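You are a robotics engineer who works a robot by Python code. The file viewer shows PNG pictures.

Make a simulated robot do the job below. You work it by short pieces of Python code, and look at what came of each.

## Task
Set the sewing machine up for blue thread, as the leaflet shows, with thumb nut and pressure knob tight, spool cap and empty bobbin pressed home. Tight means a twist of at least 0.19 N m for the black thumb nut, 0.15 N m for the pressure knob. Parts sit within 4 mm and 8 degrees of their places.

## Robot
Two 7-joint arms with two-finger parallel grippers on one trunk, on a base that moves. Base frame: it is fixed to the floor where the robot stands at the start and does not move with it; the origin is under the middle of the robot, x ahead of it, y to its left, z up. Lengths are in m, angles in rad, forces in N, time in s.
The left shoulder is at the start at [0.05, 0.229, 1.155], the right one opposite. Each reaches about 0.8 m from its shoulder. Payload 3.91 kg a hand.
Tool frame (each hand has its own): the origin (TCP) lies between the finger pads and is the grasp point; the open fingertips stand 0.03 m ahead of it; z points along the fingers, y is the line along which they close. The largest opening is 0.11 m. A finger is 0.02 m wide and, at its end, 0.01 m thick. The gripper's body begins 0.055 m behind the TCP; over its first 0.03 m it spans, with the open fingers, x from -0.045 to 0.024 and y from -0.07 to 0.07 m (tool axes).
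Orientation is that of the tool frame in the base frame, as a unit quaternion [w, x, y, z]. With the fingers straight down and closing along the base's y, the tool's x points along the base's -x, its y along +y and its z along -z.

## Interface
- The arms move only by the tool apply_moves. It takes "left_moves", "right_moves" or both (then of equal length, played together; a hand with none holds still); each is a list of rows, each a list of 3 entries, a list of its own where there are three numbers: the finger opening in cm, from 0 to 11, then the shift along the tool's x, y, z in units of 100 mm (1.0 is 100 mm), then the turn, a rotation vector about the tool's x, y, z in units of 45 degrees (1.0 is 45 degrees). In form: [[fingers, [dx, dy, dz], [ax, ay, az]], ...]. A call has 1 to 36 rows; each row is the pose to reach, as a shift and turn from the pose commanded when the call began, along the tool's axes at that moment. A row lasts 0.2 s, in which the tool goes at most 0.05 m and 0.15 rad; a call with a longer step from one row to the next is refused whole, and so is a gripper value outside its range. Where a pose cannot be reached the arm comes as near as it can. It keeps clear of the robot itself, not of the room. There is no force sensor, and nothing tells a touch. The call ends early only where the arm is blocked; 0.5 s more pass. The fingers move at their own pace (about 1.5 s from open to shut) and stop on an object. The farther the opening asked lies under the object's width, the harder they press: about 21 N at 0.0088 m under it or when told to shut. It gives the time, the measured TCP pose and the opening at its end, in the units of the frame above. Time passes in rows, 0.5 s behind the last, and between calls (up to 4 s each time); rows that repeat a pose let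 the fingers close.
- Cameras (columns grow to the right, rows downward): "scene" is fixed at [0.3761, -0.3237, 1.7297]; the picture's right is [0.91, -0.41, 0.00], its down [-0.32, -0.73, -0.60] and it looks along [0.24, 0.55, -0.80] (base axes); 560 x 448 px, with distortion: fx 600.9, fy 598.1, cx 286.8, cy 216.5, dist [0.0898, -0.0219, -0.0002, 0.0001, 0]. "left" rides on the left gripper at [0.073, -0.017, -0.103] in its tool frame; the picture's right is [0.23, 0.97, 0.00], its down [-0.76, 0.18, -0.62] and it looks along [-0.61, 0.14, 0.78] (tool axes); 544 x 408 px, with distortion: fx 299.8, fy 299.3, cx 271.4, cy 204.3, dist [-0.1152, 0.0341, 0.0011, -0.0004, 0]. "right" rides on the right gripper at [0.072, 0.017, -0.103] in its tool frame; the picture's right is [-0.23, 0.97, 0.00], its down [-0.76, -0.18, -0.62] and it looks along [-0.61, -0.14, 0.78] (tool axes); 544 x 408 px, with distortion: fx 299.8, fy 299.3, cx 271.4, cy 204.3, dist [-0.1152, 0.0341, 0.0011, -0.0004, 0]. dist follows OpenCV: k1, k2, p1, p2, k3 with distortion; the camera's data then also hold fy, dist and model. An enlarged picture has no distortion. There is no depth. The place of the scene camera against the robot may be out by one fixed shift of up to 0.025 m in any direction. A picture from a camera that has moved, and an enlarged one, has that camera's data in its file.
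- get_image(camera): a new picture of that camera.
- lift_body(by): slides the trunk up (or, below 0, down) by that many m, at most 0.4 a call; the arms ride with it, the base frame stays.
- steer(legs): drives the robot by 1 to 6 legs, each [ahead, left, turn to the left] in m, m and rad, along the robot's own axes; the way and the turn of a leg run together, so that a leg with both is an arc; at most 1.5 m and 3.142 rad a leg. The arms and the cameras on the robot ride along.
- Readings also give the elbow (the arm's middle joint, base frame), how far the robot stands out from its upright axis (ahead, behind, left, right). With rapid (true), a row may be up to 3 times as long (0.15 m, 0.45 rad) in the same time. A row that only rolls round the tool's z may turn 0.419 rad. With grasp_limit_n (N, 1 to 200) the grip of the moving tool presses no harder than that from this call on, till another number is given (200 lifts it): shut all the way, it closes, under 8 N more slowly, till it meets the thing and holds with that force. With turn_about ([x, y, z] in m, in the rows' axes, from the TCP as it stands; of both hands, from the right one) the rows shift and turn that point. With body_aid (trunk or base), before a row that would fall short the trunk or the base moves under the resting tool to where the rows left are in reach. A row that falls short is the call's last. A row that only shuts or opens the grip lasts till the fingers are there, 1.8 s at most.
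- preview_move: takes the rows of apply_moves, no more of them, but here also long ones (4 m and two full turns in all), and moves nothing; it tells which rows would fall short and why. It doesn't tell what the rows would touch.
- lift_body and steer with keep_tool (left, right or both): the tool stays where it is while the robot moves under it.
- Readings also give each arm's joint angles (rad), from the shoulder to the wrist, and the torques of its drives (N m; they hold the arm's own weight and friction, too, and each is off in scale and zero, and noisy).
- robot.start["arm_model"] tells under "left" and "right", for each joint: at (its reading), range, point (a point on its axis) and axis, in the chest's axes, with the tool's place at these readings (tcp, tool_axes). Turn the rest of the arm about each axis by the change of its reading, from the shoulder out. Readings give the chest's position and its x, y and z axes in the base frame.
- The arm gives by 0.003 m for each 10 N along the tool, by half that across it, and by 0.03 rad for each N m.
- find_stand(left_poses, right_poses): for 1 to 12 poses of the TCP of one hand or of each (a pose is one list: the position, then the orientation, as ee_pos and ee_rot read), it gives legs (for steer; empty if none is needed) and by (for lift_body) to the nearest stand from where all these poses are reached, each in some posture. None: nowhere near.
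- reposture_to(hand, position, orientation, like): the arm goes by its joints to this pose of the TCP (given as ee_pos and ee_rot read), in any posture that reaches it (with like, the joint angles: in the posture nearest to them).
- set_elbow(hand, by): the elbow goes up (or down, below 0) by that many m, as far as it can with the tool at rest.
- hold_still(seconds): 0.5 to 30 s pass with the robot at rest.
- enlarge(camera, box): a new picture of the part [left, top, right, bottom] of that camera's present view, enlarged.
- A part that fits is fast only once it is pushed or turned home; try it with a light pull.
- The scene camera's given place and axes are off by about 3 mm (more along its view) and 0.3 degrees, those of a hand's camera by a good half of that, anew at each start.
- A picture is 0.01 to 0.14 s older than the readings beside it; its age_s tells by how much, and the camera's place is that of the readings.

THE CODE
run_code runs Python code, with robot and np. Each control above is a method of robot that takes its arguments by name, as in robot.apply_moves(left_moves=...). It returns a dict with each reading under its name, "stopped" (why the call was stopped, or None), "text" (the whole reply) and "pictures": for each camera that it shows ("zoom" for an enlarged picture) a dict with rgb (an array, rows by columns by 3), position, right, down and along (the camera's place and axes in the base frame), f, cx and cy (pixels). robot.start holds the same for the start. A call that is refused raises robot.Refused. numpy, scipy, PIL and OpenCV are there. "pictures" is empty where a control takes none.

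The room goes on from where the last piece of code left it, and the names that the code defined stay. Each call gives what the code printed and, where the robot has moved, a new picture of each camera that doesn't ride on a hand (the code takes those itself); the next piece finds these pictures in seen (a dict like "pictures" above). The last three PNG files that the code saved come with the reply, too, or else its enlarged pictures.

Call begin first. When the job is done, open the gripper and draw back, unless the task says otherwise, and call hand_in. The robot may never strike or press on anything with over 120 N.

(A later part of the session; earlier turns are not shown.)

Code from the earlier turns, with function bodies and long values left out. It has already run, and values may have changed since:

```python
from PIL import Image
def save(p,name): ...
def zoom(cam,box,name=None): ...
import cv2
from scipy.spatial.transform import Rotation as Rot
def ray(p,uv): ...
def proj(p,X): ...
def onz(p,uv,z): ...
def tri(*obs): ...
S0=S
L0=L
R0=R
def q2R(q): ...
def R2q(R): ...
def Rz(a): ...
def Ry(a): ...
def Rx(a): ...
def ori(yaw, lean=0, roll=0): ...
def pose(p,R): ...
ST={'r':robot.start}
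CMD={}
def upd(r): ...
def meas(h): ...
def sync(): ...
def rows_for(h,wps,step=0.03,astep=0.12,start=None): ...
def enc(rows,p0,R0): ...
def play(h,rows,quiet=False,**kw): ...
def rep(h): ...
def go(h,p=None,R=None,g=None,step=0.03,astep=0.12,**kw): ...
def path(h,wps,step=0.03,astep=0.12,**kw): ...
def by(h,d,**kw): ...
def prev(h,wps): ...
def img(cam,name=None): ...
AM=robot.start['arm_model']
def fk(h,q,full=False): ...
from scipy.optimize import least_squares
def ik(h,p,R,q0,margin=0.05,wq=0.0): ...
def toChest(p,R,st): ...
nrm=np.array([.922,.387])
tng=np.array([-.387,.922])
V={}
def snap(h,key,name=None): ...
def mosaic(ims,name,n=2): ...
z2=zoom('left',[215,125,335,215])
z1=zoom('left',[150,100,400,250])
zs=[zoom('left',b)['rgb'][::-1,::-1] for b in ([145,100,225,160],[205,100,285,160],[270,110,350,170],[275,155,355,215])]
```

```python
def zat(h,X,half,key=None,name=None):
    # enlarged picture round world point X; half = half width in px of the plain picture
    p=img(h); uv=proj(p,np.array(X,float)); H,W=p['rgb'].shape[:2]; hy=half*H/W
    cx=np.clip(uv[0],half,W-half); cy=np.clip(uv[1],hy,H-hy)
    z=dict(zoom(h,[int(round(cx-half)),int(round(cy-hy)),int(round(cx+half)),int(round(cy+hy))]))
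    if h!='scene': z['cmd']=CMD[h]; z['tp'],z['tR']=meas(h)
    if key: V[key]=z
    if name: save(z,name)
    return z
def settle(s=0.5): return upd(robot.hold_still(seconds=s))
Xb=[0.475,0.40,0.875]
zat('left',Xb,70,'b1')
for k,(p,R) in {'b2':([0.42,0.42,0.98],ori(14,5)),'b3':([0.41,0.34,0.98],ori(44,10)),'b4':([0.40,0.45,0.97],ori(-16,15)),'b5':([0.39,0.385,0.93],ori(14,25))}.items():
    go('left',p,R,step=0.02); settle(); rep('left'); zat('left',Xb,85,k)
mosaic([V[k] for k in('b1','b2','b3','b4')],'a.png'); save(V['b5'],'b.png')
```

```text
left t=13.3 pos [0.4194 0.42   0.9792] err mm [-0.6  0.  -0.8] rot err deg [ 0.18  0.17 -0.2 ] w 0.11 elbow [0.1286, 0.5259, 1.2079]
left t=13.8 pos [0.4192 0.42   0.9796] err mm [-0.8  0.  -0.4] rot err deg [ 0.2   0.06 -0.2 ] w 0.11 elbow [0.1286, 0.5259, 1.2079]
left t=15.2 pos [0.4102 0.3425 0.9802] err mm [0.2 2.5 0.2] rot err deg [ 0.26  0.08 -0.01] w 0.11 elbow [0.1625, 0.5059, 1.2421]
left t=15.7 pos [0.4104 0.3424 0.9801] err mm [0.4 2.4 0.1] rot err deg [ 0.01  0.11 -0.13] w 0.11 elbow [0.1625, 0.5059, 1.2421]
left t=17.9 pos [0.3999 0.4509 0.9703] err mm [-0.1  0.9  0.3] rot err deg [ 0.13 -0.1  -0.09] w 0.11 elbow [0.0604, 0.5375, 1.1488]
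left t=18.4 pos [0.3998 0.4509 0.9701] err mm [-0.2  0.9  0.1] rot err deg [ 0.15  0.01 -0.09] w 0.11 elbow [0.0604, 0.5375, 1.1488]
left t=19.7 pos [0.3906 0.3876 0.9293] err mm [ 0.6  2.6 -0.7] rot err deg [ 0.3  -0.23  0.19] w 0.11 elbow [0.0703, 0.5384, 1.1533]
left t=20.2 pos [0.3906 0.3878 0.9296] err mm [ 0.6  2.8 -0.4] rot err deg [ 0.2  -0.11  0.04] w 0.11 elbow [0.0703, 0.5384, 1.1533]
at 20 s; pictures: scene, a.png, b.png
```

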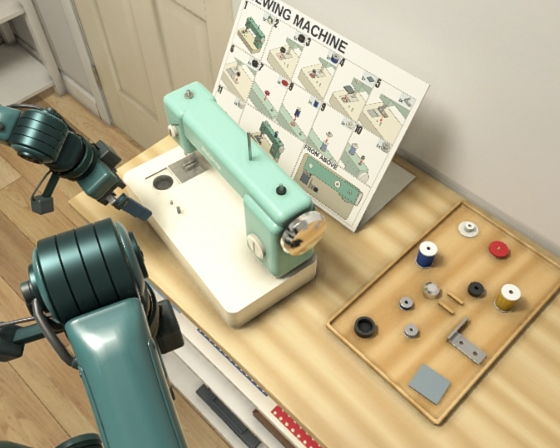

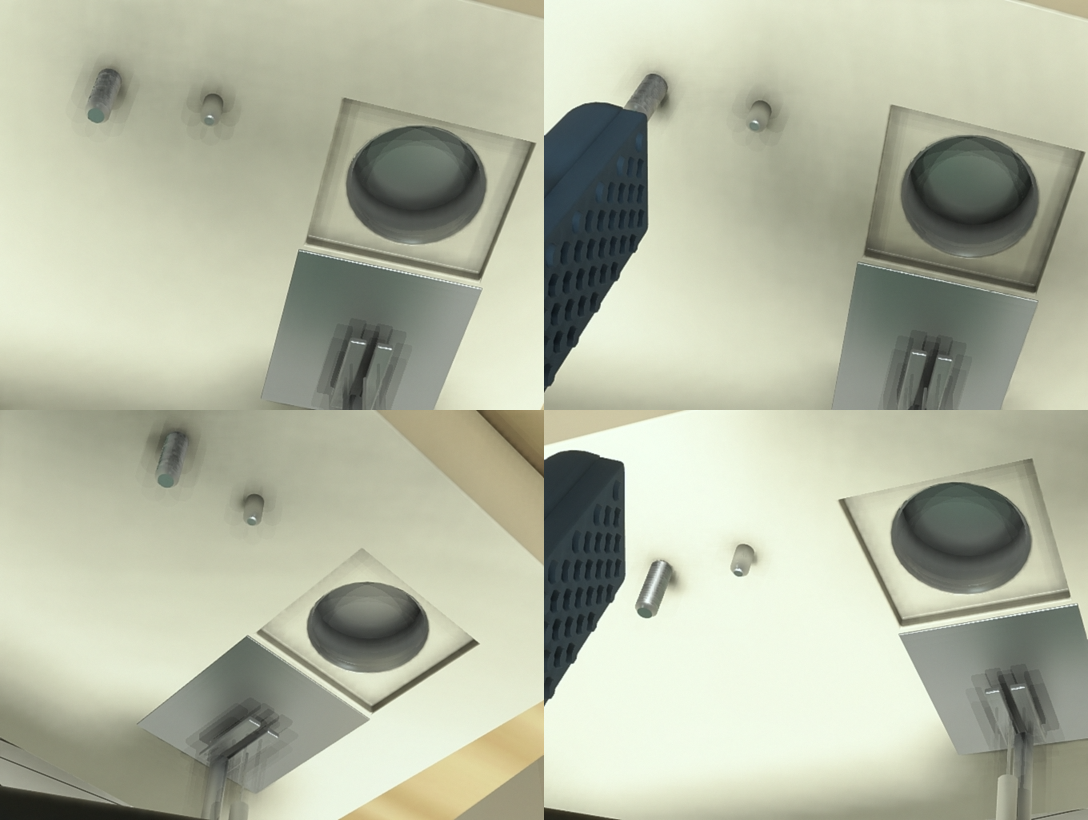

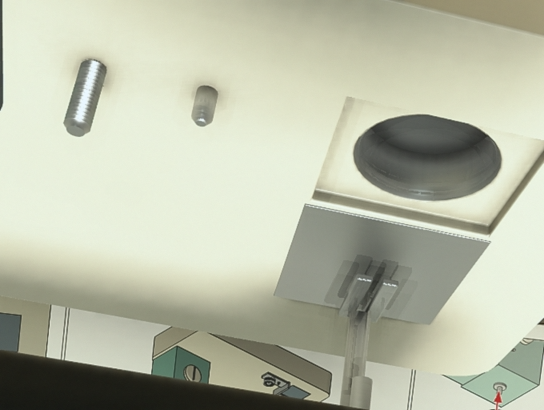

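```python
OB={'b1':dict(FR=(343,97),FL=(536,142),BL=(480,279),BR=(306,245),NFR=(299,250),NFL=(482,288),NBR=(261,399),stud=(96,115),pin=(210,120)),
'b2':dict(FR=(346,104),FL=(541,151),BL=(492,293),BR=(319,256),NFR=(313,263),NFL=(493,301),pin=(213,126)),
'b3':dict(FR=(362,138),FL=(480,233),BL=(374,301),BR=(256,223),NFR=(248,226),NFL=(369,308),NBR=(137,313),stud=(166,71),pin=(252,110)),
'b4':dict(FR=(294,89),FL=(488,48),BL=(526,188),BR=(358,217),NFR=(355,224),NFL=(533,194),NBR=(415,345),stud=(101,202),pin=(196,161)),
'b5':dict(FR=(347,96),BL=(489,235),BR=(313,198),NFR=(305,204),NFL=(491,241),NBR=(274,295),stud=(76,131),pin=(201,123))}
P={}
for n in OB['b1']:
    X,e=tri(*[(V[k],o[n]) for k,o in OB.items() if n in o]); P[n]=X; print(n,X,(e*1000).round(1))
d=P['FL']-P['FR']+P['BL']-P['BR']+P['NFL']-P['NFR']; print(np.degrees(np.arctan2(-d[0],d[1])),np.linalg.norm(P['FL']-P['FR']),np.linalg.norm(P['BR']-P['FR']),np.linalg.norm(P['stud']-P['pin']))
d=P['NBR']-P['FR'];print(np.degrees(np.arctan2(d[1],d[0])))
for k in OB:
    p=V[k]; print(k,p['tR'].T@(p['position']-p['tp']),p['tR'].T@p['along'],p['tR'].T@p['right'],p['f'])
```

```text
FR [0.4502 0.4056 0.8551] [1.1 0.2 0.5 0.9 0.6]
FL [0.4386 0.4561 0.8547] [1.  0.1 0.4 1.2]
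BL [0.484  0.4661 0.8556] [1.  0.4 1.2 1.3 0.4]
BR [0.4967 0.4166 0.8547] [0.8 0.4 0.6 1.  0.2]
NFR [0.4988 0.4155 0.8558] [1.  0.3 0.5 0.8 0.4]
NFL [0.4868 0.4682 0.8554] [1.1 0.2 0.8 1.1 0.4]
NBR [0.5579 0.4291 0.8557] [0.8 0.9 1.1 0.4]
stud [0.4724 0.3514 0.8734] [1.  0.6 0.8 0.6]
pin [0.4667 0.3772 0.8639] [1.  0.3 0.8 0.8 0.9]
13.329908340577138 0.05182514576744267 0.047701619702357936 0.028057252934119474
12.277238650994953
b1 [ 0.0737 -0.0165 -0.1027] [-0.6056  0.1433  0.7828] [ 0.2279  0.9737 -0.0019] 1139.3
b2 [ 0.0726 -0.0147 -0.1032] [-0.6065  0.1424  0.7821] [0.2303 0.9732 0.0015] 914.2
b3 [ 0.0736 -0.0165 -0.1026] [-0.6087  0.1433  0.7802] [0.2296 0.9732 0.0004] 934.6
b4 [ 0.0727 -0.0158 -0.1027] [-0.6076  0.1422  0.7813] [ 0.2271  0.9739 -0.0006] 927.2
b5 [ 0.0728 -0.0167 -0.1032] [-0.6064  0.1398  0.7828] [0.2275 0.9737 0.0025] 937.7
at 20 s; pictures: none, as the robot has not moved
```

```python
path('left',[([0.37,0.385,1.0],ori(14,25)),([0.38,0.40,1.06],ori(14,25))],step=0.02); settle(); snap('left','h1'); zat('left',[0.51,0.44,0.97],130,'h1z')
go('left',[0.41,0.33,1.09],ori(44,20),step=0.02); settle(); snap('left','h2'); zat('left',[0.51,0.44,0.97],130,'h2z')
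go('left',[0.41,0.46,1.10],ori(-5,15),step=0.02); settle(); snap('left','h3'); zat('left',[0.51,0.44,0.97],130,'h3z')
go('left',[0.47,0.43,1.16],ori(14,0),step=0.02); settle(); snap('left','h4'); zat('left',[0.51,0.44,0.97],130,'h4z')
mosaic([V[k] for k in('h1z','h2z','h3z','h4z')],'a.png');mosaic([V[k] for k in('h1','h2','h3','h4')],'b.png')
```

```text
left t=22.2 pos [0.379  0.4029 1.0621] err mm [-1.   2.9  2.1] rot err deg [ 0.2  -0.11  0.04] w 0.11 elbow [0.0599, 0.539, 1.1459]
left t=24.3 pos [0.4091 0.331  1.0894] err mm [-0.9  1.  -0.6] rot err deg [0.16 0.04 0.41] w 0.11 elbow [0.1497, 0.4981, 1.2695]
left t=27.0 pos [0.4101 0.4612 1.1004] err mm [0.1 1.2 0.4] rot err deg [-0.01  0.28 -0.09] w 0.11 elbow [0.0878, 0.5379, 1.1893]
left t=28.9 pos [0.4691 0.4318 1.161 ] err mm [-0.9  1.8  1. ] rot err deg [-0.01  0.11  0.25] w 0.11 elbow [0.1785, 0.4784, 1.2869]
at 29 s; pictures: scene, a.png, b.png
```

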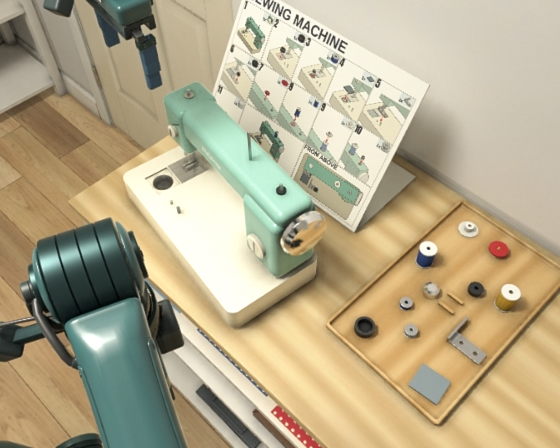

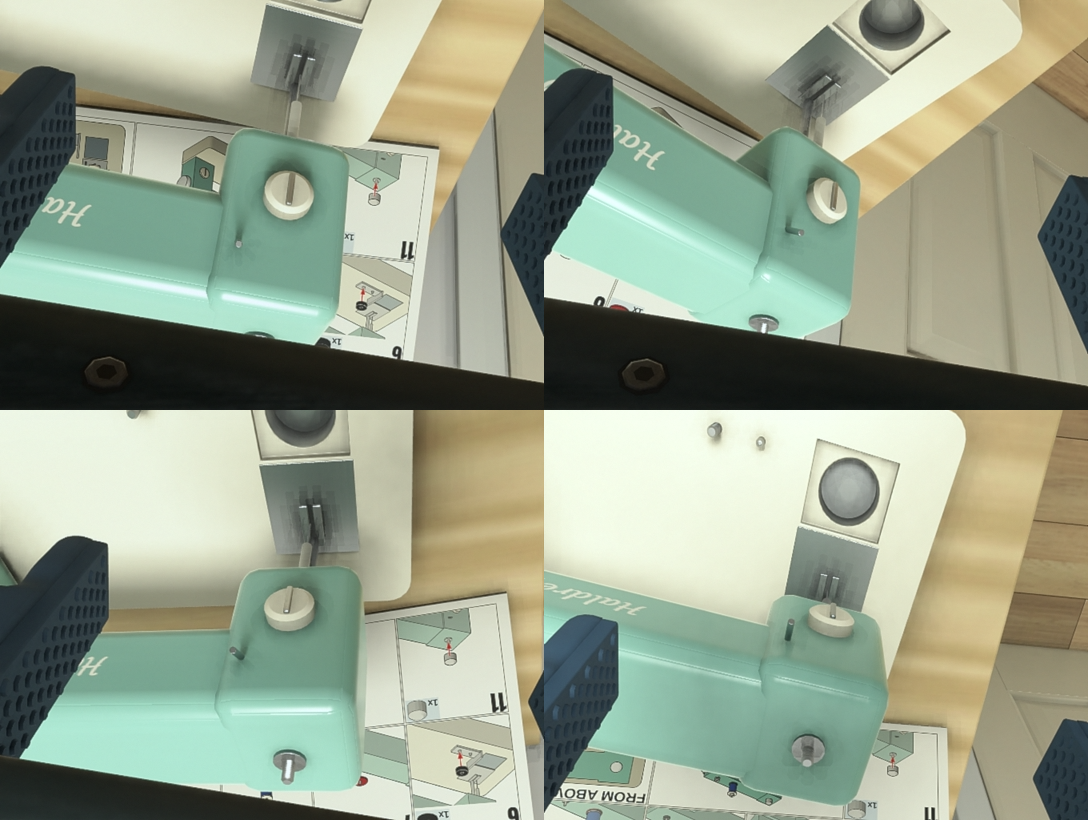

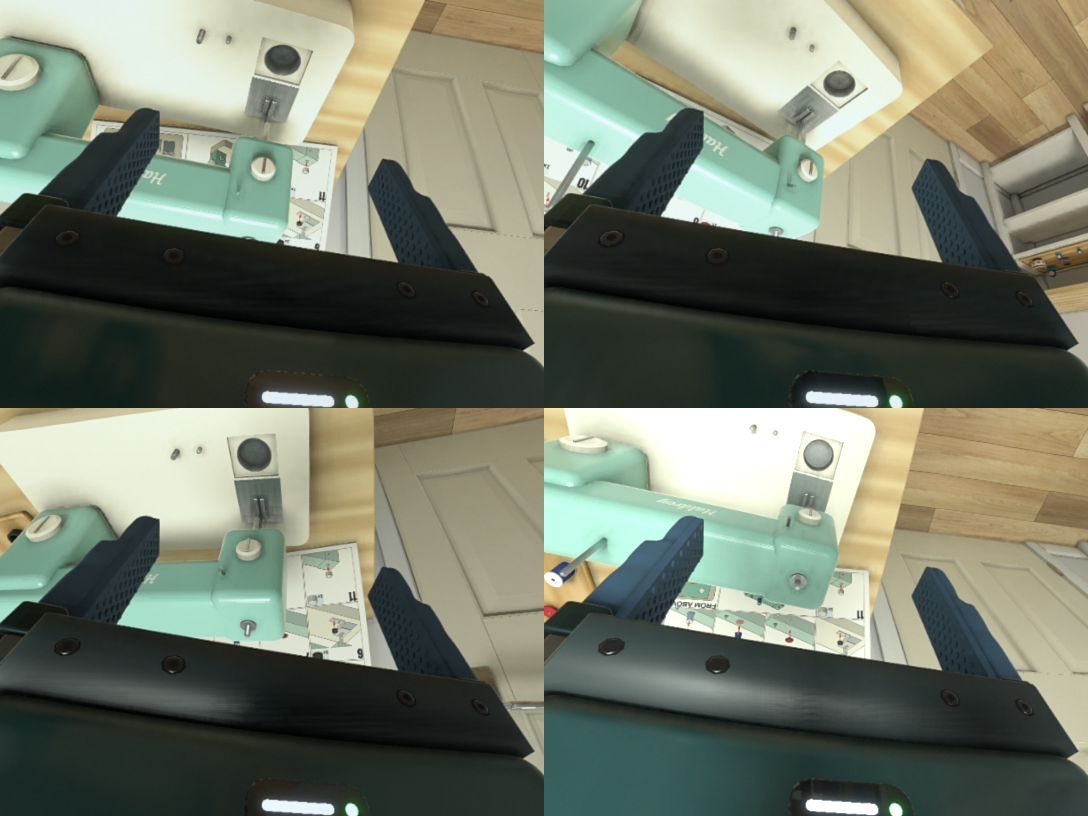

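```python
MH=13.1; M0=np.mean([P[k] for k in('FR','FL','BL','BR')],0); M0[2]=0.855
def toM(X): return Rz(MH).T@(np.array(X)-M0)
def frM(x,y=None,z=None):
    v=np.array(x,float) if y is None else np.array([x,y,z],float)
    return M0+Rz(MH)@v
for k in P: print(k,(toM(P[k])*1000).round(1))
Q={'dial':[('h1z',(290,188)),('h2z',(290,194)),('h3z',(288,190)),('h4z',(289,200))],
'gpin':[('h1z',(239,244)),('h2z',(257,233)),('h3z',(233,241)),('h4z',(247,212))],
'kbase':[('h2z',(220,322)),('h3z',(289,351)),('h4z',(264,338))],
'ktop':[('h3z',(287,371)),('h4z',(262,351))],
'spintop':[('l1',(181,66)),('l3',(288,161)),('l4',(70,68))],
'spinbase':[('l1',(195,21)),('l3',(289,130)),('l4',(102,53))],
'winder':[('l3',(218,115)),('l4',(18,35)),('l1',(112,3))],
'leafTR':[('l1',(154,166))],
'leafBL':[('h1z',(439,149)),('h3z',(507,183)),('h4z',(403,318))],
'tabcorner':[('l5',(437,16)),('h2',(448,46))],
}
for n,o in Q.items():
    obs=[(V[k],uv) for k,uv in o]
    if n=='leafTR': obs.append((S0,(430,84)))
    X,e=tri(*obs); P[n]=X; print(n,X,(toM(X)*1000).round(1),(e*1000).round(1))
print('cover',tri((V['l3'],(54,36)),(L0,(50,163)),(R0,(300,232))))
print('case',tri((V['l3'],(129,43)),(R0,(357,208))))
print('cap',tri((V['l3'],(157,172)),(V['l1'],(121,50)),(V['l4'],(56,169))))
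print('felt',tri((V['l1'],(91,47)),(V['l4'],(27,168))))
print('edge',onz(L0,(5,63),.785),onz(L0,(330,8),.785),onz(R0,(340,130),.785),onz(R0,(150,228),.785))
```

```text
FR [-23.6 -25.8   0.1]
FL [-23.5  26.   -0.3]
BL [23.  25.4  0.6]
BR [ 24.1 -25.6  -0.3]
NFR [ 25.9 -27.2   0.8]
NFL [26.2 26.9  0.4]
NBR [ 86.6 -27.4   0.7]
stud [-14.3 -83.6  18.4]
pin [-14.  -57.2   8.9]
dial [0.5029 0.4439 0.9602] [ 36.3  -0.5 105.2] [0.5 0.8 0.9 1.1]
gpin [0.5043 0.4238 0.9972] [ 33.2 -20.4 142.2] [0.7 0.7 0.6 0.6]
kbase [0.5482 0.454  1.0215] [ 82.8  -0.9 166.5] [0.5 0.5 0.9]
ktop [0.5472 0.454  1.0337] [ 81.8  -0.7 178.7] [0.1 0.1]
spintop [0.5856 0.2772 1.079 ] [  79.1 -181.6  224. ] [0.3 1.8 1.5]
spinbase [0.5848 0.2778 1.0241] [  78.5 -180.8  169.1] [0.9 1.4 1.4]
winder [0.6029 0.2005 1.0246] [  78.6 -260.2  169.6] [0.9 0.8 1. ]
leafTR [0.8947 0.2746 1.0735] [ 379.6 -254.2  218.5] [5.9 5.9]
leafBL [0.6029 0.6085 0.8006] [171.1 137.2 -54.4] [0.5 1.1 1.2]
tabcorner [0.2912 0.516  0.7852] [-153.5  117.8  -69.8] [2.4 2.4]
cover (array([ 0.7285, -0.0899,  0.8027]), array([0.0024, 0.0015, 0.0017]))
case (array([0.6826, 0.0347, 0.8095]), array([0.0016, 0.0016]))
cap (array([0.9419, 0.1388, 0.8175]), array([0.0006, 0.0008, 0.0003]))
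felt (array([0.9817, 0.0701, 0.8052]), array([0.0014, 0.0014]))
edge [ 0.5445 -0.1416  0.785 ] [0.3568 0.3757 0.785 ] [0.5183 0.0191 0.785 ] [ 0.6585 -0.4222  0.785 ]
at 29 s; pictures: none, as the robot has not moved
```

```python
def tips(p,R,back=0.03): return np.array(p,float)-R[:,2]*back
T1={'case':(tips([.683,.035,.80],ori(13,15)),ori(13,15)),'bob':(tips([.767,.05,.80],ori(13,15)),ori(13,15)),'well':(tips(frM(0,0,0),ori(13,15)),ori(13,15)),'wellup':(frM(-.07,0,.08),ori(13,15)),
'cover':(tips([.728,-.09,.80],ori(22,15)),ori(22,15)),'guide':(tips([.81,-.05,.80],ori(22,10)),ori(22,10)),'nut':([.89,.02,.83],ori(14,0)),'stud':(frM(-.014,-.084,.035),ori(14,0)),'stud+':(frM(-.014,-.084,.035),ori(74,0)),'stud-':(frM(-.014,-.084,.035),ori(-46,0)),
'via':([.46,.08,.98],ori(13,15))}
T2={'felt':(tips([.982,.07,.80],ori(13,15)),ori(13,15)),'cap':(tips([.942,.139,.81],ori(13,15)),ori(13,15)),'ebob':(tips([.747,0,.80],ori(13,15)),ori(13,15)),'pinhi':(tips(frM(.079,-.181,.25),ori(13,15)),ori(13,15)),'winder':(tips(frM(.079,-.26,.17),ori(13,15)),ori(13,15))}
def score(T,st,h='right'):
    out={}; q=np.array(AM[h]['at']); rg=np.array(AM[h]['range'])
    for k,(p,R) in T.items():
        best=-1
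        for mg in(0.35,0.2,0.08):
            q2,e=ik(h,*toChest(p,R,st),AM[h]['at'],margin=mg)
            if e<1e-3: best=mg;break
        out[k]=best
    return out
import time;t=time.time()
for hd in(45,60,75):
  for v in(-.18,-.10,-.02):
    for z in(.95,1.05):
        xy=nrm*0.145+tng*v; st=(xy[0],xy[1],hd,z)
        s=score({**T1,**T2},st); print(hd,v,z,xy.round(3),' '.join('%s:%s'%(k,x if x>0 else 'X') for k,x in s.items() if x<0.3))
print(time.time()-t)
```

```text
45 -0.18 0.95 [ 0.203 -0.11 ] well:X wellup:X cover:0.2 stud:X stud+:X stud-:X cap:0.2 pinhi:X
45 -0.18 1.05 [ 0.203 -0.11 ] well:X wellup:X cover:0.2 stud:X stud+:X stud-:X pinhi:0.2
45 -0.1 0.95 [ 0.172 -0.036] well:X wellup:X cover:0.2 via:0.2 felt:0.2 pinhi:0.2
45 -0.1 1.05 [ 0.172 -0.036] case:0.2 well:X wellup:X cover:0.2 via:0.08 felt:0.2
45 -0.02 0.95 [0.141 0.038] case:0.2 wellup:0.2 nut:0.2 via:0.08 felt:X cap:0.2 pinhi:0.2 winder:0.2
45 -0.02 1.05 [0.141 0.038] case:0.2 wellup:0.2 nut:0.2 via:X felt:0.08
60 -0.18 0.95 [ 0.203 -0.11 ] case:0.2 well:X wellup:X cover:0.08 ebob:0.2 pinhi:0.08 winder:0.2
60 -0.18 1.05 [ 0.203 -0.11 ] case:0.2 well:X wellup:X cover:0.08 via:0.08 ebob:0.2
60 -0.1 0.95 [ 0.172 -0.036] case:0.08 wellup:0.2 cover:0.2 nut:0.2 via:0.08 ebob:0.2 pinhi:0.2 winder:0.2
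60 -0.1 1.05 [ 0.172 -0.036] case:0.08 cover:0.2 via:X ebob:0.2
60 -0.02 0.95 [0.141 0.038] case:0.08 cover:0.2 guide:0.2 nut:0.2 via:X felt:0.2 pinhi:0.08 winder:0.08
60 -0.02 1.05 [0.141 0.038] case:0.08 cover:0.2 guide:0.2 nut:0.2 via:X felt:0.2 pinhi:0.2 winder:0.2
75 -0.18 0.95 [ 0.203 -0.11 ] case:X cover:X via:0.2 ebob:0.2 pinhi:0.08 winder:0.08
75 -0.18 1.05 [ 0.203 -0.11 ] case:X bob:0.2 cover:X via:X ebob:0.08 pinhi:0.2 winder:0.2
75 -0.1 0.95 [ 0.172 -0.036] case:X cover:X guide:0.2 via:X ebob:0.2 pinhi:0.08 winder:X
75 -0.1 1.05 [ 0.172 -0.036] case:X bob:0.2 cover:X guide:0.2 via:X ebob:0.2 pinhi:0.2 winder:0.08
75 -0.02 0.95 [0.141 0.038] case:0.08 bob:0.2 cover:X guide:0.08 nut:0.2 via:X felt:0.2 ebob:0.08 pinhi:X winder:X
75 -0.02 1.05 [0.141 0.038] case:0.08 bob:0.2 cover:X guide:0.08 nut:0.2 via:X felt:0.2 ebob:0.08 pinhi:X winder:X
29.435754776000977
at 29 s; pictures: none, as the robot has not moved
```

```python
T1['via']=([.50,.10,.98],ori(13,15))
for hd in(15,25,35,45):
  for v in(-.04,.03,.10):
    for z in(.98,1.06):
        xy=nrm*0.145+tng*v; st=(xy[0],xy[1],hd,z)
        s=score(T1,st); print(hd,v,z,xy.round(3),' '.join('%s:%s'%(k,x if x>0 else 'X') for k,x in s.items() if x<0.3))
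```

```text
15 -0.04 0.98 [0.149 0.019] well:X wellup:X guide:0.2 nut:X stud:X stud+:X stud-:X
15 -0.04 1.06 [0.149 0.019] well:X wellup:X guide:0.2 nut:X stud:X stud+:X stud-:X
15 0.03 0.98 [0.122 0.084] well:X wellup:X guide:0.08 nut:X stud:0.08 stud+:0.08 stud-:0.08
15 0.03 1.06 [0.122 0.084] well:X wellup:X guide:0.08 nut:X stud:0.08 stud+:0.08 stud-:0.08
15 0.1 0.98 [0.095 0.148] well:0.08 wellup:0.08 cover:0.08 guide:X nut:X stud+:0.2
15 0.1 1.06 [0.095 0.148] well:0.08 wellup:0.08 cover:0.08 guide:X nut:X stud+:0.2 via:0.2
25 -0.04 0.98 [0.149 0.019] well:X wellup:X nut:X stud:0.08 stud+:0.08 stud-:0.08
25 -0.04 1.06 [0.149 0.019] well:X wellup:X nut:X stud:0.08 stud+:0.08 stud-:0.08 via:0.2
25 0.03 0.98 [0.122 0.084] well:X wellup:X guide:0.2 nut:X
25 0.03 1.06 [0.122 0.084] well:X wellup:X guide:0.2 nut:X via:0.2
25 0.1 0.98 [0.095 0.148] well:0.2 wellup:0.2 cover:0.08 guide:X nut:X via:0.2
25 0.1 1.06 [0.095 0.148] well:0.2 wellup:0.2 cover:0.08 guide:X nut:X via:0.08
35 -0.04 0.98 [0.149 0.019] well:X wellup:X nut:0.2
35 -0.04 1.06 [0.149 0.019] well:X wellup:X nut:0.2 via:0.2
35 0.03 0.98 [0.122 0.084] well:0.2 wellup:0.2 guide:0.2 nut:X via:0.2
35 0.03 1.06 [0.122 0.084] well:0.2 wellup:0.2 guide:0.2 nut:X via:0.08
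35 0.1 0.98 [0.095 0.148] cover:0.08 guide:X nut:X via:0.08
35 0.1 1.06 [0.095 0.148] cover:0.08 guide:X nut:X via:X
45 -0.04 0.98 [0.149 0.019] case:0.2 well:0.2 wellup:0.2 nut:0.2 via:0.2
45 -0.04 1.06 [0.149 0.019] case:0.2 well:0.2 wellup:0.2 nut:0.2 via:X
45 0.03 0.98 [0.122 0.084] case:0.2 cover:0.2 guide:0.2 nut:0.08 via:0.08
45 0.03 1.06 [0.122 0.084] case:0.2 guide:0.2 nut:0.08 via:X
45 0.1 0.98 [0.095 0.148] cover:0.08 guide:X nut:X via:X
45 0.1 1.06 [0.095 0.148] cover:0.08 guide:X nut:X via:X
at 29 s; pictures: none, as the robot has not moved
```

```python
path('left',[([0.42,0.43,1.25],ori(14,0)),([0.30,0.40,1.25],ori(0,0))])
go('right',[0.35,-0.10,1.25],ori(0,0))
r=upd(robot.steer(legs=[[0.14,0.025,0.0],[0,0,np.radians(46)]])); sync(); print(r['text'])
```

```text
left t=31.6 pos [0.3    0.4024 1.249 ] err mm [ 0.   2.4 -1. ] rot err deg [-0.11 -0.11  0.11] w 0.11 elbow [0.03, 0.4827, 1.335]
right t=32.7 pos [ 0.348  -0.0998  1.2487] err mm [-2.   0.2 -1.3] rot err deg [0.23 0.   0.  ] w 0.1101 elbow [0.2746, -0.3644, 1.321]
clock: 36.0
left_ee_pos: [0.0587, 0.5201, 1.2488]
left_ee_rot: [0.003, -0.393, 0.92, 0.0]
left_gripper_width: 0.11
left_joint angles: [0.22, 2.161, 0.279, 1.778, 2.283, -1.883, 0.349]
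left_joint torques: [4.15, 9.45, 4.58, -3.24, 0.02, -0.03, 0.02]
left_elbow: [-0.1874, 0.3808, 1.3332]
right_ee_pos: [0.4541, 0.2075, 1.2502]
right_ee_rot: [0.0, -0.392, 0.92, 0.0]
right_gripper_width: 0.1101
right_joint angles: [2.192, 0.52, -1.391, 1.703, -0.93, 1.939, -1.784]
right_joint torques: [8.86, -1.94, 5.23, -3.74, -0.13, -0.31, -0.01]
right_elbow: [0.5937, -0.0323, 1.321]
trunk travel left (down, up): [-0.376, 0.127]
robot x, y, heading: [0.1404, 0.0265, 0.805]
stands out: [0.393, 0.295, 0.555, 0.429]
chest position: [0.1407, 0.0251, 1.1561]
chest axes: [[0.6922, 0.7217, 0.0001], [-0.7217, 0.6922, -0.0004], [-0.0004, 0.0002, 1.0]]
at 36 s; pictures: scene
```

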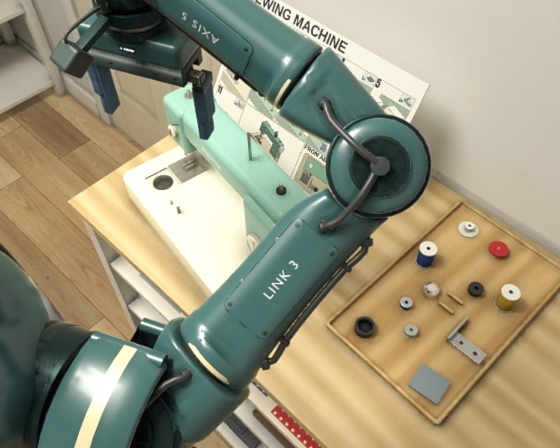

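```python
r=upd(robot.lift_body(by=-0.07)); settle(); sync(); print(ST['r']['text'])
prev('right',[([0.40,0.30,1.15],ori(30,10)),([0.41,0.42,1.0],ori(13,10)),(tips(frM(0,0,0),ori(13,15)),ori(13,15))])
go('right',[0.40,0.33,1.12],ori(25,8),step=0.02); snap('right','r1','a.png'); print(ST['r']['right_joint angles'])
```

```text
clock: 37.9
left_ee_pos: [0.0581, 0.521, 1.1786]
left_ee_rot: [0.002, -0.393, 0.92, 0.0]
left_gripper_width: 0.11
left_joint angles: [0.218, 2.161, 0.278, 1.782, 2.283, -1.881, 0.349]
left_joint torques: [4.8, 8.56, 4.52, -3.25, 0.0, -0.04, 0.03]
left_elbow: [-0.1897, 0.3825, 1.2663]
right_ee_pos: [0.4542, 0.2061, 1.1795]
right_ee_rot: [0.0, -0.391, 0.92, 0.001]
right_gripper_width: 0.1101
right_joint angles: [2.19, 0.522, -1.389, 1.705, -0.932, 1.937, -1.784]
right_joint torques: [9.19, -1.33, 5.29, -3.82, -0.13, -0.26, 0.0]
right_elbow: [0.5968, -0.0328, 1.2497]
trunk travel left (down, up): [-0.306, 0.197]
robot x, y, heading: [0.1404, 0.0265, 0.805]
stands out: [0.394, 0.295, 0.554, 0.43]
chest position: [0.1405, 0.0251, 1.0871]
chest axes: [[0.6926, 0.7213, 0.0], [-0.7213, 0.6926, 0.0], [0.0, 0.0, 1.0]]
every row is in reach
right t=39.9 pos [0.3996 0.3319 1.1199] err mm [-0.4  1.9 -0.1] rot err deg [-0.08 -0.25  0.13] w 0.1101 elbow [0.5243, 0.0616, 1.278]
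[2.253, 0.134, -1.672, 1.491, -1.038, 1.649, -1.445]
at 40 s; pictures: scene, a.png
```

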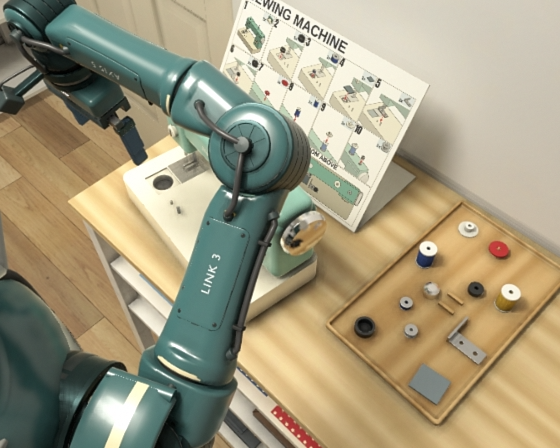

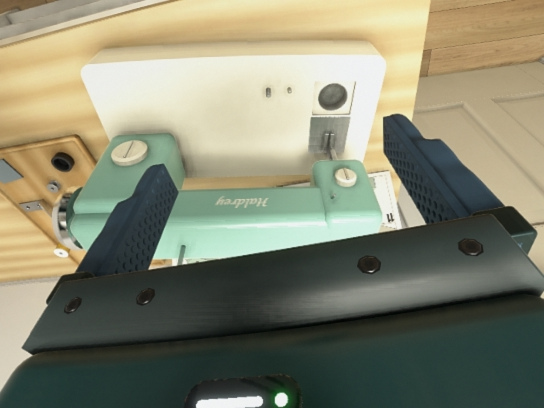

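```python
Xb=frM(0.025,-0.02,0)
def rec(key,X,half,h='right'):
    z=zat(h,X,half,key); z['q']=np.array(ST['r'][h+'_joint angles']); z['tq']=ST['r'][h+'_joint torques']; return z
cal={'c1':(frM(-.05,-.02,.17),ori(13,8)),'c2':(frM(-.05,-.02,.11),ori(13,15)),'c3':(frM(-.03,0,.075),ori(13,15)),'c4':(frM(-.04,-.05,.10),ori(45,10)),'c5':(frM(-.06,.01,.10),ori(-10,12)),'c6':(frM(-.06,-.02,.08),ori(13,28))}
for k,(p,R) in cal.items():
    go('right',p,R,step=0.02,quiet=True); settle(); rep('right'); rec(k,Xb,95 if k!='c1' else 75)
mosaic([V[k] for k in cal],'a.png')
print(ST['r']['right_joint angles'])
```

```text
right t=42.2 pos [0.4221 0.406  1.025 ] err mm [-1.1  0.7  0. ] rot err deg [-0.32 -0.23  0.1 ] w 0.1101 elbow [0.5086, 0.1222, 1.2277]
right t=43.6 pos [0.424  0.4052 0.9646] err mm [ 0.8 -0.1 -0.4] rot err deg [-0.12  0.18  0.08] w 0.1101 elbow [0.5074, 0.1334, 1.2131]
right t=45.2 pos [0.4356 0.4294 0.9306] err mm [-2.6  0.1  0.6] rot err deg [-0.12  0.18  0.08] w 0.1101 elbow [0.5018, 0.1491, 1.1871]
right t=47.3 pos [0.44   0.3792 0.9549] err mm [ 0.2  0.8 -0.1] rot err deg [ 0.07 -0.28 -0.02] w 0.1101 elbow [0.5518, 0.0962, 1.2061]
right t=50.0 pos [0.4058 0.4321 0.9554] err mm [-0.9 -0.2  0.4] rot err deg [-0.2   0.15 -0.06] w 0.1101 elbow [0.4703, 0.1604, 1.1963]
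right t=51.8 pos [0.4132 0.4036 0.9354] err mm [-0.3  0.5  0.4] rot err deg [-0.3   0.01  0.06] w 0.1101 elbow [0.4721, 0.1482, 1.2181]
[2.072, -0.19, -2.056, 1.457, -1.41, 1.347, -1.035]
at 52 s; pictures: scene, a.png
```

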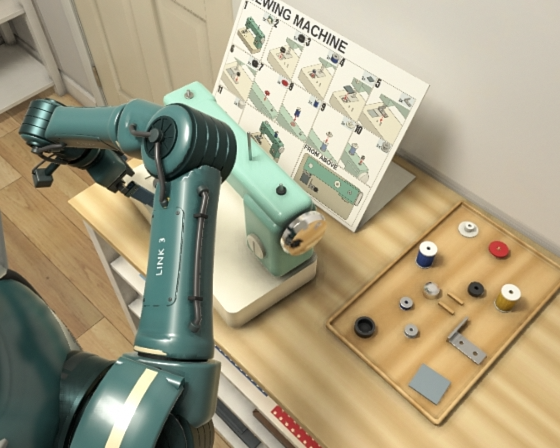

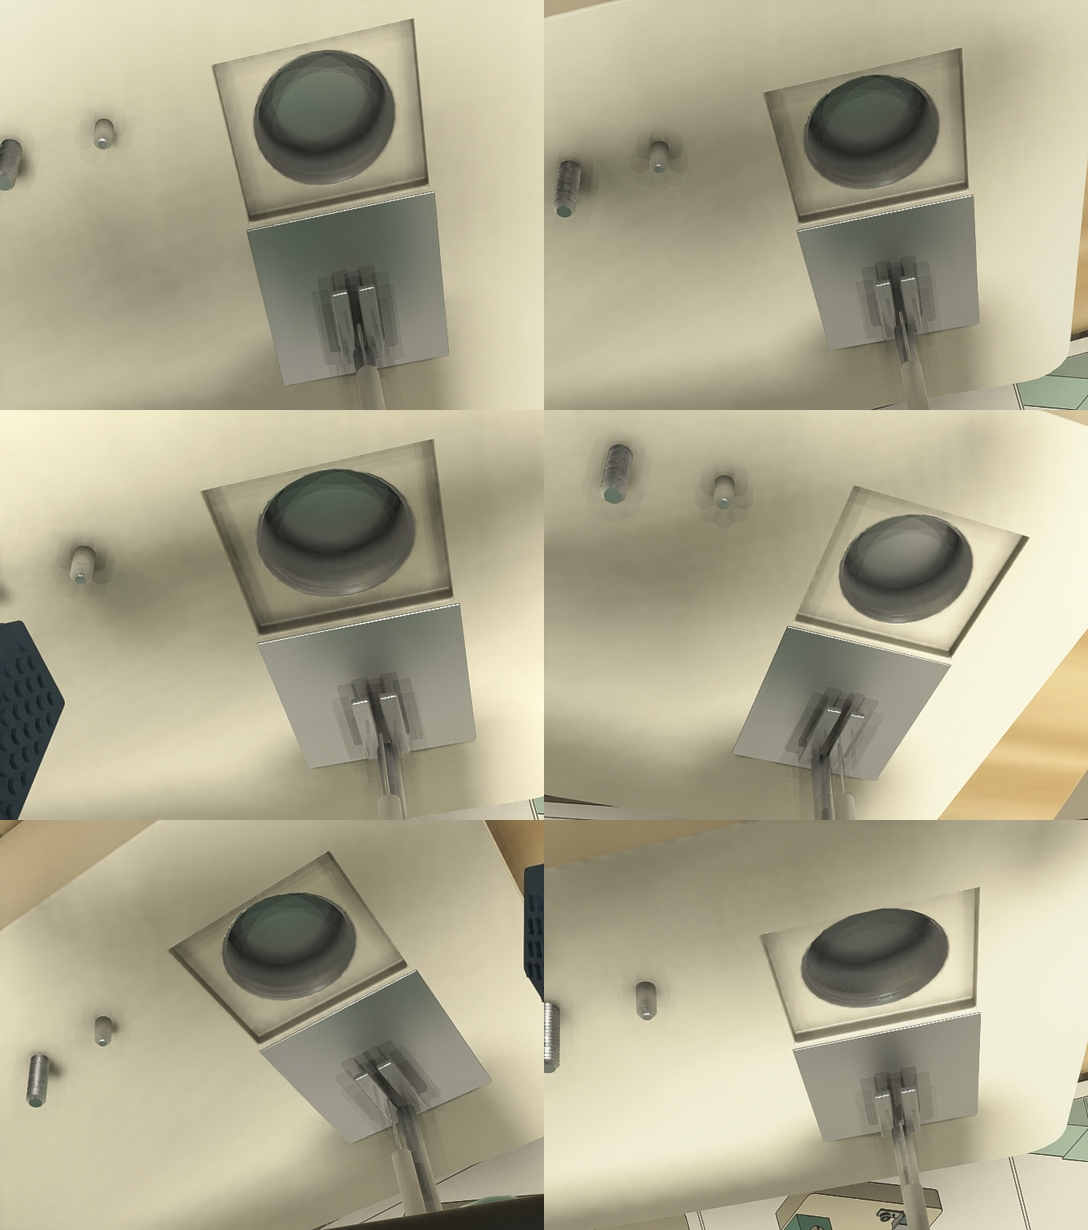

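```python
from scipy.ndimage import gaussian_filter,map_coordinates
def seg(a,b,n=20,m=0.08):
    s=np.linspace(m,1-m,n)[:,None]; return np.array(a,float)*(1-s)+np.array(b,float)*s
def circ(c,r,n=60,a0=0,a1=360,R=np.eye(3)):
    a=np.radians(np.linspace(a0,a1,n,endpoint=(a1-a0)<360)); return np.array(c,float)+(np.stack([r*np.cos(a),r*np.sin(a),0*a],1))@R.T
def nrm2(uv):
    t=np.gradient(uv,axis=0); t/=np.linalg.norm(t,axis=1)[:,None]+1e-12; return np.stack([t[:,1],-t[:,0]],1)
def chan(pic,mode='gray'):
    key='_'+mode
    if key not in pic:
        a=pic['rgb'].astype(float)
        if mode=='gray': g=a.mean(2)
        elif mode=='log': g=60*np.log(a.mean(2)+10)
        elif mode=='rb': g=(a[...,0]-a[...,2])/(a.sum(2)+30)*600
        elif mode=='rg': g=(a[...,0]-a[...,1])/(a.sum(2)+30)*600
        pic[key]=gaussian_filter(g,0.8)
    return pic[key]
def edges(pic,uv,pol,rng,mode='gray',thr=1.5):
    g=chan(pic,mode); n=nrm2(uv); t=np.stack([-n[:,1],n[:,0]],1); s=np.arange(-rng-1,rng+1.01,0.25)
    prof=0
    for k in(-1.5,0,1.5):
        xy=uv[:,None]+n[:,None]*s[None,:,None]+k*t[:,None]
        prof=prof+map_coordinates(g,[xy[...,1],xy[...,0]],order=1,mode='nearest')/3
    d=gaussian_filter(np.gradient(prof,0.25,axis=1),(0,2)); d=np.abs(d) if pol==0 else d*pol
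    w=d*np.exp(-0.5*(s/(1.2*rng))**2); i=w.argmax(1); st=d[np.arange(len(i)),i]
    H,W=g.shape; ok=(st>thr)&(uv[:,0]>3)&(uv[:,0]<W-4)&(uv[:,1]>3)&(uv[:,1]<H-4)&(i>1)&(i<len(s)-2)
    return uv+n*s[i][:,None],n,ok
def withpose(pic,pos,Rc):
    q={k:v for k,v in pic.items()}; q['position']=pos; q['right'],q['down'],q['along']=Rc[:,0],Rc[:,1],Rc[:,2]; return q
def camR(pic):
    R=np.stack([pic['right'],pic['down'],pic['along']],1); u,_,vt=np.linalg.svd(R); return u@vt
def fit(model,x0,rngs=(10,5,2.5,2),prior=None,fs=0.7):
    # model(x) -> list of (pic,pts3d,pol[,mode])
    x=np.array(x0,float)
    for rg in rngs:
        E=[edges(c[0],proj(c[0],c[1]),c[2],rg,*c[3:]) for c in model(x)]
        def res(x):
            r=[((proj(c[0],c[1])-e)*n).sum(1)[ok] for c,(e,n,ok) in zip(model(x),E)]
            if prior is not None: r.append(prior(x))
            return np.concatenate(r)
        s=least_squares(res,x,loss='soft_l1' if rg>4 else 'cauchy',f_scale=fs,x_scale='jac'); x=s.x
    r=res(x); return x,E,float(np.median(np.abs(r)))
def draw(pic,curves,E=None,col=(255,0,0),sc=1):
    im=np.ascontiguousarray(pic['rgb']).copy()
    if sc!=1: im=cv2.resize(im,None,fx=sc,fy=sc,interpolation=cv2.INTER_CUBIC)
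    for c in curves:
        for u,v in np.atleast_2d(proj(pic,c)):
            if abs(u)<5000 and abs(v)<5000: cv2.circle(im,(int(round(((u+.5)*sc-.5)*16)),int(round(((v+.5)*sc-.5)*16))),12,col,-1,cv2.LINE_AA,4)
    return im
G=dict(nx0=26.,nx1=86.5,ny=27.,nz=0.4,wr=17.,wz=-3.,wx=0.,rx=23.6,ry=25.7)
def bedcurves(G):
    g={k:v/1000 for k,v in G.items()}; z=g['nz']
    return [(seg([g['nx0'],-g['ny'],z],[g['nx1'],-g['ny'],z]),0),(seg([g['nx0'],g['ny'],z],[g['nx1'],g['ny'],z]),0),
      (seg([g['nx1'],-g['ny'],z],[g['nx1'],-.012,z],8),0),(seg([g['nx1'],.012,z],[g['nx1'],g['ny'],z],8),0),
      (circ([g['wx'],0,g['wz']],g['wr'],50),0),
      (seg([-g['rx'],-g['ry'],0],[-g['rx'],g['ry'],0]),0),(seg([-g['rx'],-g['ry'],0],[g['rx'],-g['ry'],0]),0),(seg([-g['rx'],g['ry'],0],[g['rx'],g['ry'],0]),0)]
clicks={'c1':[(212,65),(413,18),(247,231),(435,192),(284,385),(448,355),(103,141)],'c2':[(219,92),(418,48),(253,230),(430,195),(286,350),(435,324),(115,167)],
'c3':[(201,81),(433,29),(258,233),(459,193),(310,358),(475,331),(80,168)],'c4':[(310,76),(486,127),(243,216),(407,254),(188,344),(333,371),(179,91)],
'c5':[(167,130),(329,31),(259,230),(416,149),(351,323),(492,260),(102,221)],'c6':[(215,115),(435,67),(249,228),(437,192),(279,321),(433,295),(103,197)]}
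mp=np.array([[-23.6,-25.7,0],[-23.6,25.7,0],[26,-27,.4],[26,27,.4],[86.5,-27,.4],[86.5,27,.4],[-14,-57.2,9]])/1000
CP={}
for k,c in clicks.items():
    p=V[k]; R0=camR(p)
    def mk(x): return withpose(p,p['position']+x[:3],Rot.from_rotvec(x[3:]).as_matrix()@R0)
    s=least_squares(lambda x:np.r_[(proj(mk(x),np.array([frM(m) for m in mp]))-c).ravel(),x[3:]*100],np.zeros(6))
    CP[k]=mk(s.x); print(k,(s.x[:3]*1000).round(1),np.degrees(s.x[3:]).round(2),np.abs(s.fun[:14]).max().round(1))
mosaic([draw(CP[k],[np.array([frM(m) for m in c]) for c,_ in bedcurves(G)]) for k in clicks],'a.png')
```

```text
c1 [-2.7 -0.6  0.5] [-0.17  0.17  0.46] 0.9
c2 [-2.6 -1.5 -1.7] [-0.28  0.13  0.47] 0.7
c3 [-3.5 -2.5 -1.4] [-0.09  0.16  0.43] 1.3
c4 [-2.3  0.4 -1.1] [-0.18  0.08  0.12] 1.6
c5 [-5.3 -1.1 -1.5] [-0.17 -0.21  0.3 ] 1.1
c6 [-2.9 -1.7 -2.1] [-0.04 -0.06  0.44] 2.0
at 52 s; pictures: a.png
```

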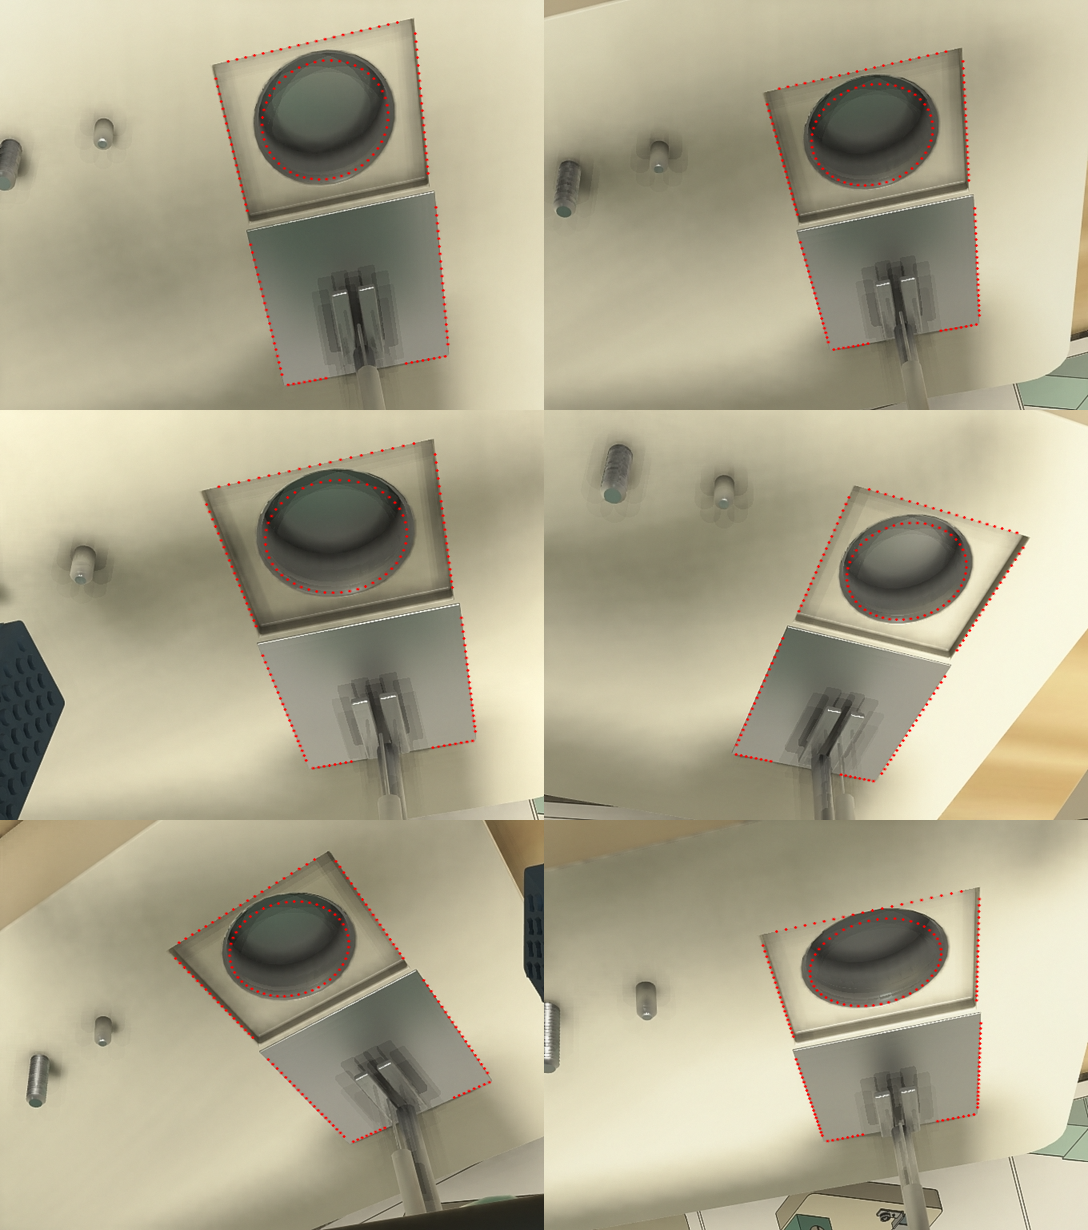

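```python
def frMs(A): return M0+np.asarray(A)@Rz(MH).T
G.update(wr=18.7,wz=-3.5)
gk=['nx1','wr','wz','wx','rx','ry']; ks=list(clicks)
def mkG(x): return {**G,**dict(zip(gk,x[:len(gk)]))}
for k in ks: chan(CP[k])
def cams(x):
    out={}
    for i,k in enumerate(ks):
        d=x[len(gk)+6*i:len(gk)+6*i+6]; out[k]=withpose(CP[k],CP[k]['position']+d[:3]/1000,Rot.from_rotvec(np.radians(d[3:])).as_matrix()@camR(CP[k]))
    return out
def model(x):
    cs=cams(x); bc=bedcurves(mkG(x)); return [(cs[k],frMs(c),pol) for k in ks for c,pol in bc]
x0=np.r_[[G[k] for k in gk],np.zeros(6*len(ks))]
x,E,m=fit(model,x0,rngs=(5,2.5,2),prior=lambda x:np.r_[x[len(gk):]*np.tile([.02,.02,.02,.5,.5,.5],len(ks))])
print(mkG(x),m); CF=cams(x); G=mkG(x)
mosaic([draw(CF[k],[frMs(c) for c,_ in bedcurves(G)]) for k in ks[:4]],'a.png')
MOUNT0={h:None for h in('left','right')}
t0=np.mean([V[k]['tR'].T@(V[k]['position']-V[k]['tp']) for k in ks],0); u,_,vt=np.linalg.svd(np.mean([V[k]['tR'].T@camR(V[k]) for k in ks],0)); Rm0=u@vt
print(t0,Rm0)
allpts=np.vstack([c for c,_ in bedcurves(G)])[::5]
def he(src):
    def res(x):
        r=[]
        Rw=Rot.from_rotvec(x[9:12]).as_matrix()
        for k in ks:
            p,R=src(V[k]); cam=withpose(V[k],p+R@(t0+x[:3]),R@Rot.from_rotvec(x[3:6]).as_matrix()@Rm0)
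            W=M0+x[6:9]+(frMs(allpts)-M0)@Rw.T
            r.append((proj(cam,W)-proj(CF[k],frMs(allpts)))*np.linalg.norm(M0-cam['position'])/cam['f']*1000)
        return np.array(r)
    s=least_squares(lambda x:np.r_[res(x).ravel()/np.sqrt(len(allpts)),x[:3]/0.002*.3,x[3:6]/0.003*.3,x[9:11]/0.004*.3],np.zeros(12),x_scale=0.001)
    r=res(s.x); print((s.x[:3]*1000).round(2),np.degrees(s.x[3:6]).round(2),(s.x[6:9]*1000).round(2),np.degrees(s.x[9:]).round(2),'per view mean mm',r.mean(1).round(2).tolist()); return s.x
xc=he(lambda v:v['cmd']); xm=he(lambda v:(v['tp'],v['tR']))
xp=he(lambda v:(v['position']-camR(v)@Rm0.T@t0,camR(v)@Rm0.T))
ch=np.array(ST['r']['chest position']);Rc=Rz(np.degrees(.805))
xq=he(lambda v:(ch+Rc@fk('right',v['q'])[0],Rc@fk('right',v['q'])[1]))
```

```text
{'nx0': 26.0, 'nx1': np.float64(82.11389322502416), 'ny': 27.0, 'nz': 0.4, 'wr': np.float64(19.079737715397926), 'wz': np.float64(-4.056955507603049), 'wx': np.float64(-3.474846069484491), 'rx': np.float64(27.078666830688675), 'ry': np.float64(25.625769986592783)} 0.05507945226193238
[ 0.072   0.0173 -0.1029] [[-0.2266 -0.7622 -0.6064]
 [ 0.974  -0.1774 -0.141 ]
 [-0.0002 -0.6226  0.7825]]
[ 0.58 -2.48 -2.24] [ 0.01 -0.14  0.07] [ 6.27 -1.34  5.38] [ 0.01 -0.05 -0.59] per view mean mm [[0.1, 0.11], [-0.12, -0.22], [-0.2, -0.51], [0.04, 0.38], [0.1, 0.28], [-0.01, -0.04]]
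[ 0.74 -0.68 -2.68] [-0.07  0.02 -0.11] [4.43 0.73 5.28] [-0.02 -0.   -0.33] per view mean mm [[0.06, 0.2], [0.23, -0.51], [-0.32, 0.71], [0.16, 0.0], [0.1, -0.14], [-0.26, -0.23]]
[-0.81 -2.27 -0.2 ] [-0.23 -0.16  0.01] [7.98 0.38 3.22] [ 0.03 -0.12 -0.45] per view mean mm [[0.54, 0.26], [-0.35, -0.28], [-0.83, -0.36], [0.12, 0.17], [0.14, 0.02], [0.29, 0.16]]
[ 0.27 -1.34 -2.2 ] [-0.12 -0.25 -0.03] [ 5.72 -0.89  5.47] [-0.    0.05 -0.4 ] per view mean mm [[0.29, 0.41], [0.05, 0.97], [-0.58, -0.02], [0.18, -0.34], [-0.05, -0.66], [0.04, -0.32]]
at 52 s; pictures: a.png
```

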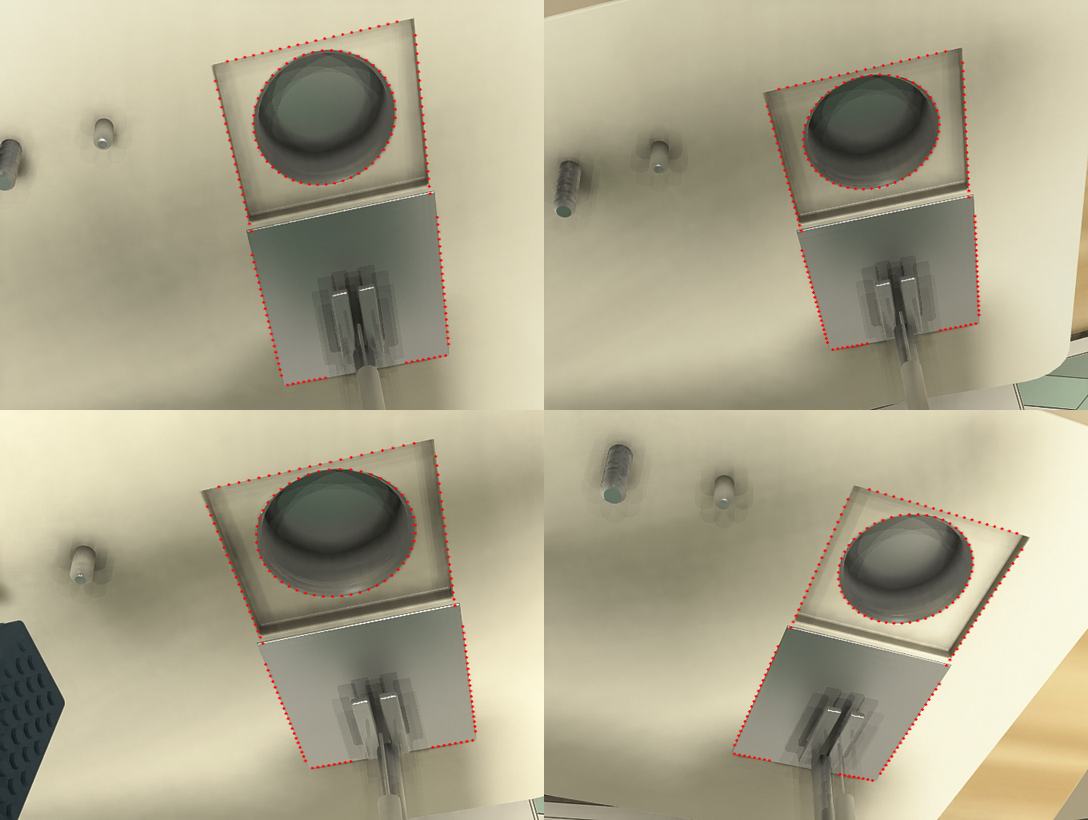

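```python
sh=G['wx']; G['wx']=0; G['rx']+=sh; G['nx1']-=sh; print(G)
for k in ks: CF[k]['position']=CF[k]['position']-Rz(MH)@np.array([sh/1000,0,0])
def grip(h,g,n=None,**kw):
    r=play(h,[(CMD[h][0],CMD[h][1],g)]*(n or 1),quiet=True,**kw); return r[h+'_gripper_width']
go('right',frM(-.04,-.12,.10),ori(13,5),step=0.02)
FV={}
for g in(8,5,2,0):
    w=grip('right',g); settle(); w=ST['r']['right_gripper_width']; print(g,w)
    half={8:125,5:90,2:60,0:60}[g]
    FV[g]=dict(zoom('right',[271-half,int(175-half*.75),271+half,int(175+half*.75)])); FV[g]['w']=w
mosaic([FV[g] for g in FV],'a.png')
```

```text
{'nx0': 26.0, 'nx1': np.float64(85.58873929450864), 'ny': 27.0, 'nz': 0.4, 'wr': np.float64(19.079737715397926), 'wz': np.float64(-4.056955507603049), 'wx': 0, 'rx': np.float64(23.603820761204183), 'ry': np.float64(25.625769986592783)}
right t=53.6 pos [0.4551 0.3105 0.9547] err mm [-0.5  0.3 -0.3] rot err deg [-0.11  0.03 -0.02] w 0.1101 elbow [0.5736, 0.0498, 1.2248]
8 0.0798
5 0.0499
2 0.0201
0 0.0
at 59 s; pictures: scene, a.png
```

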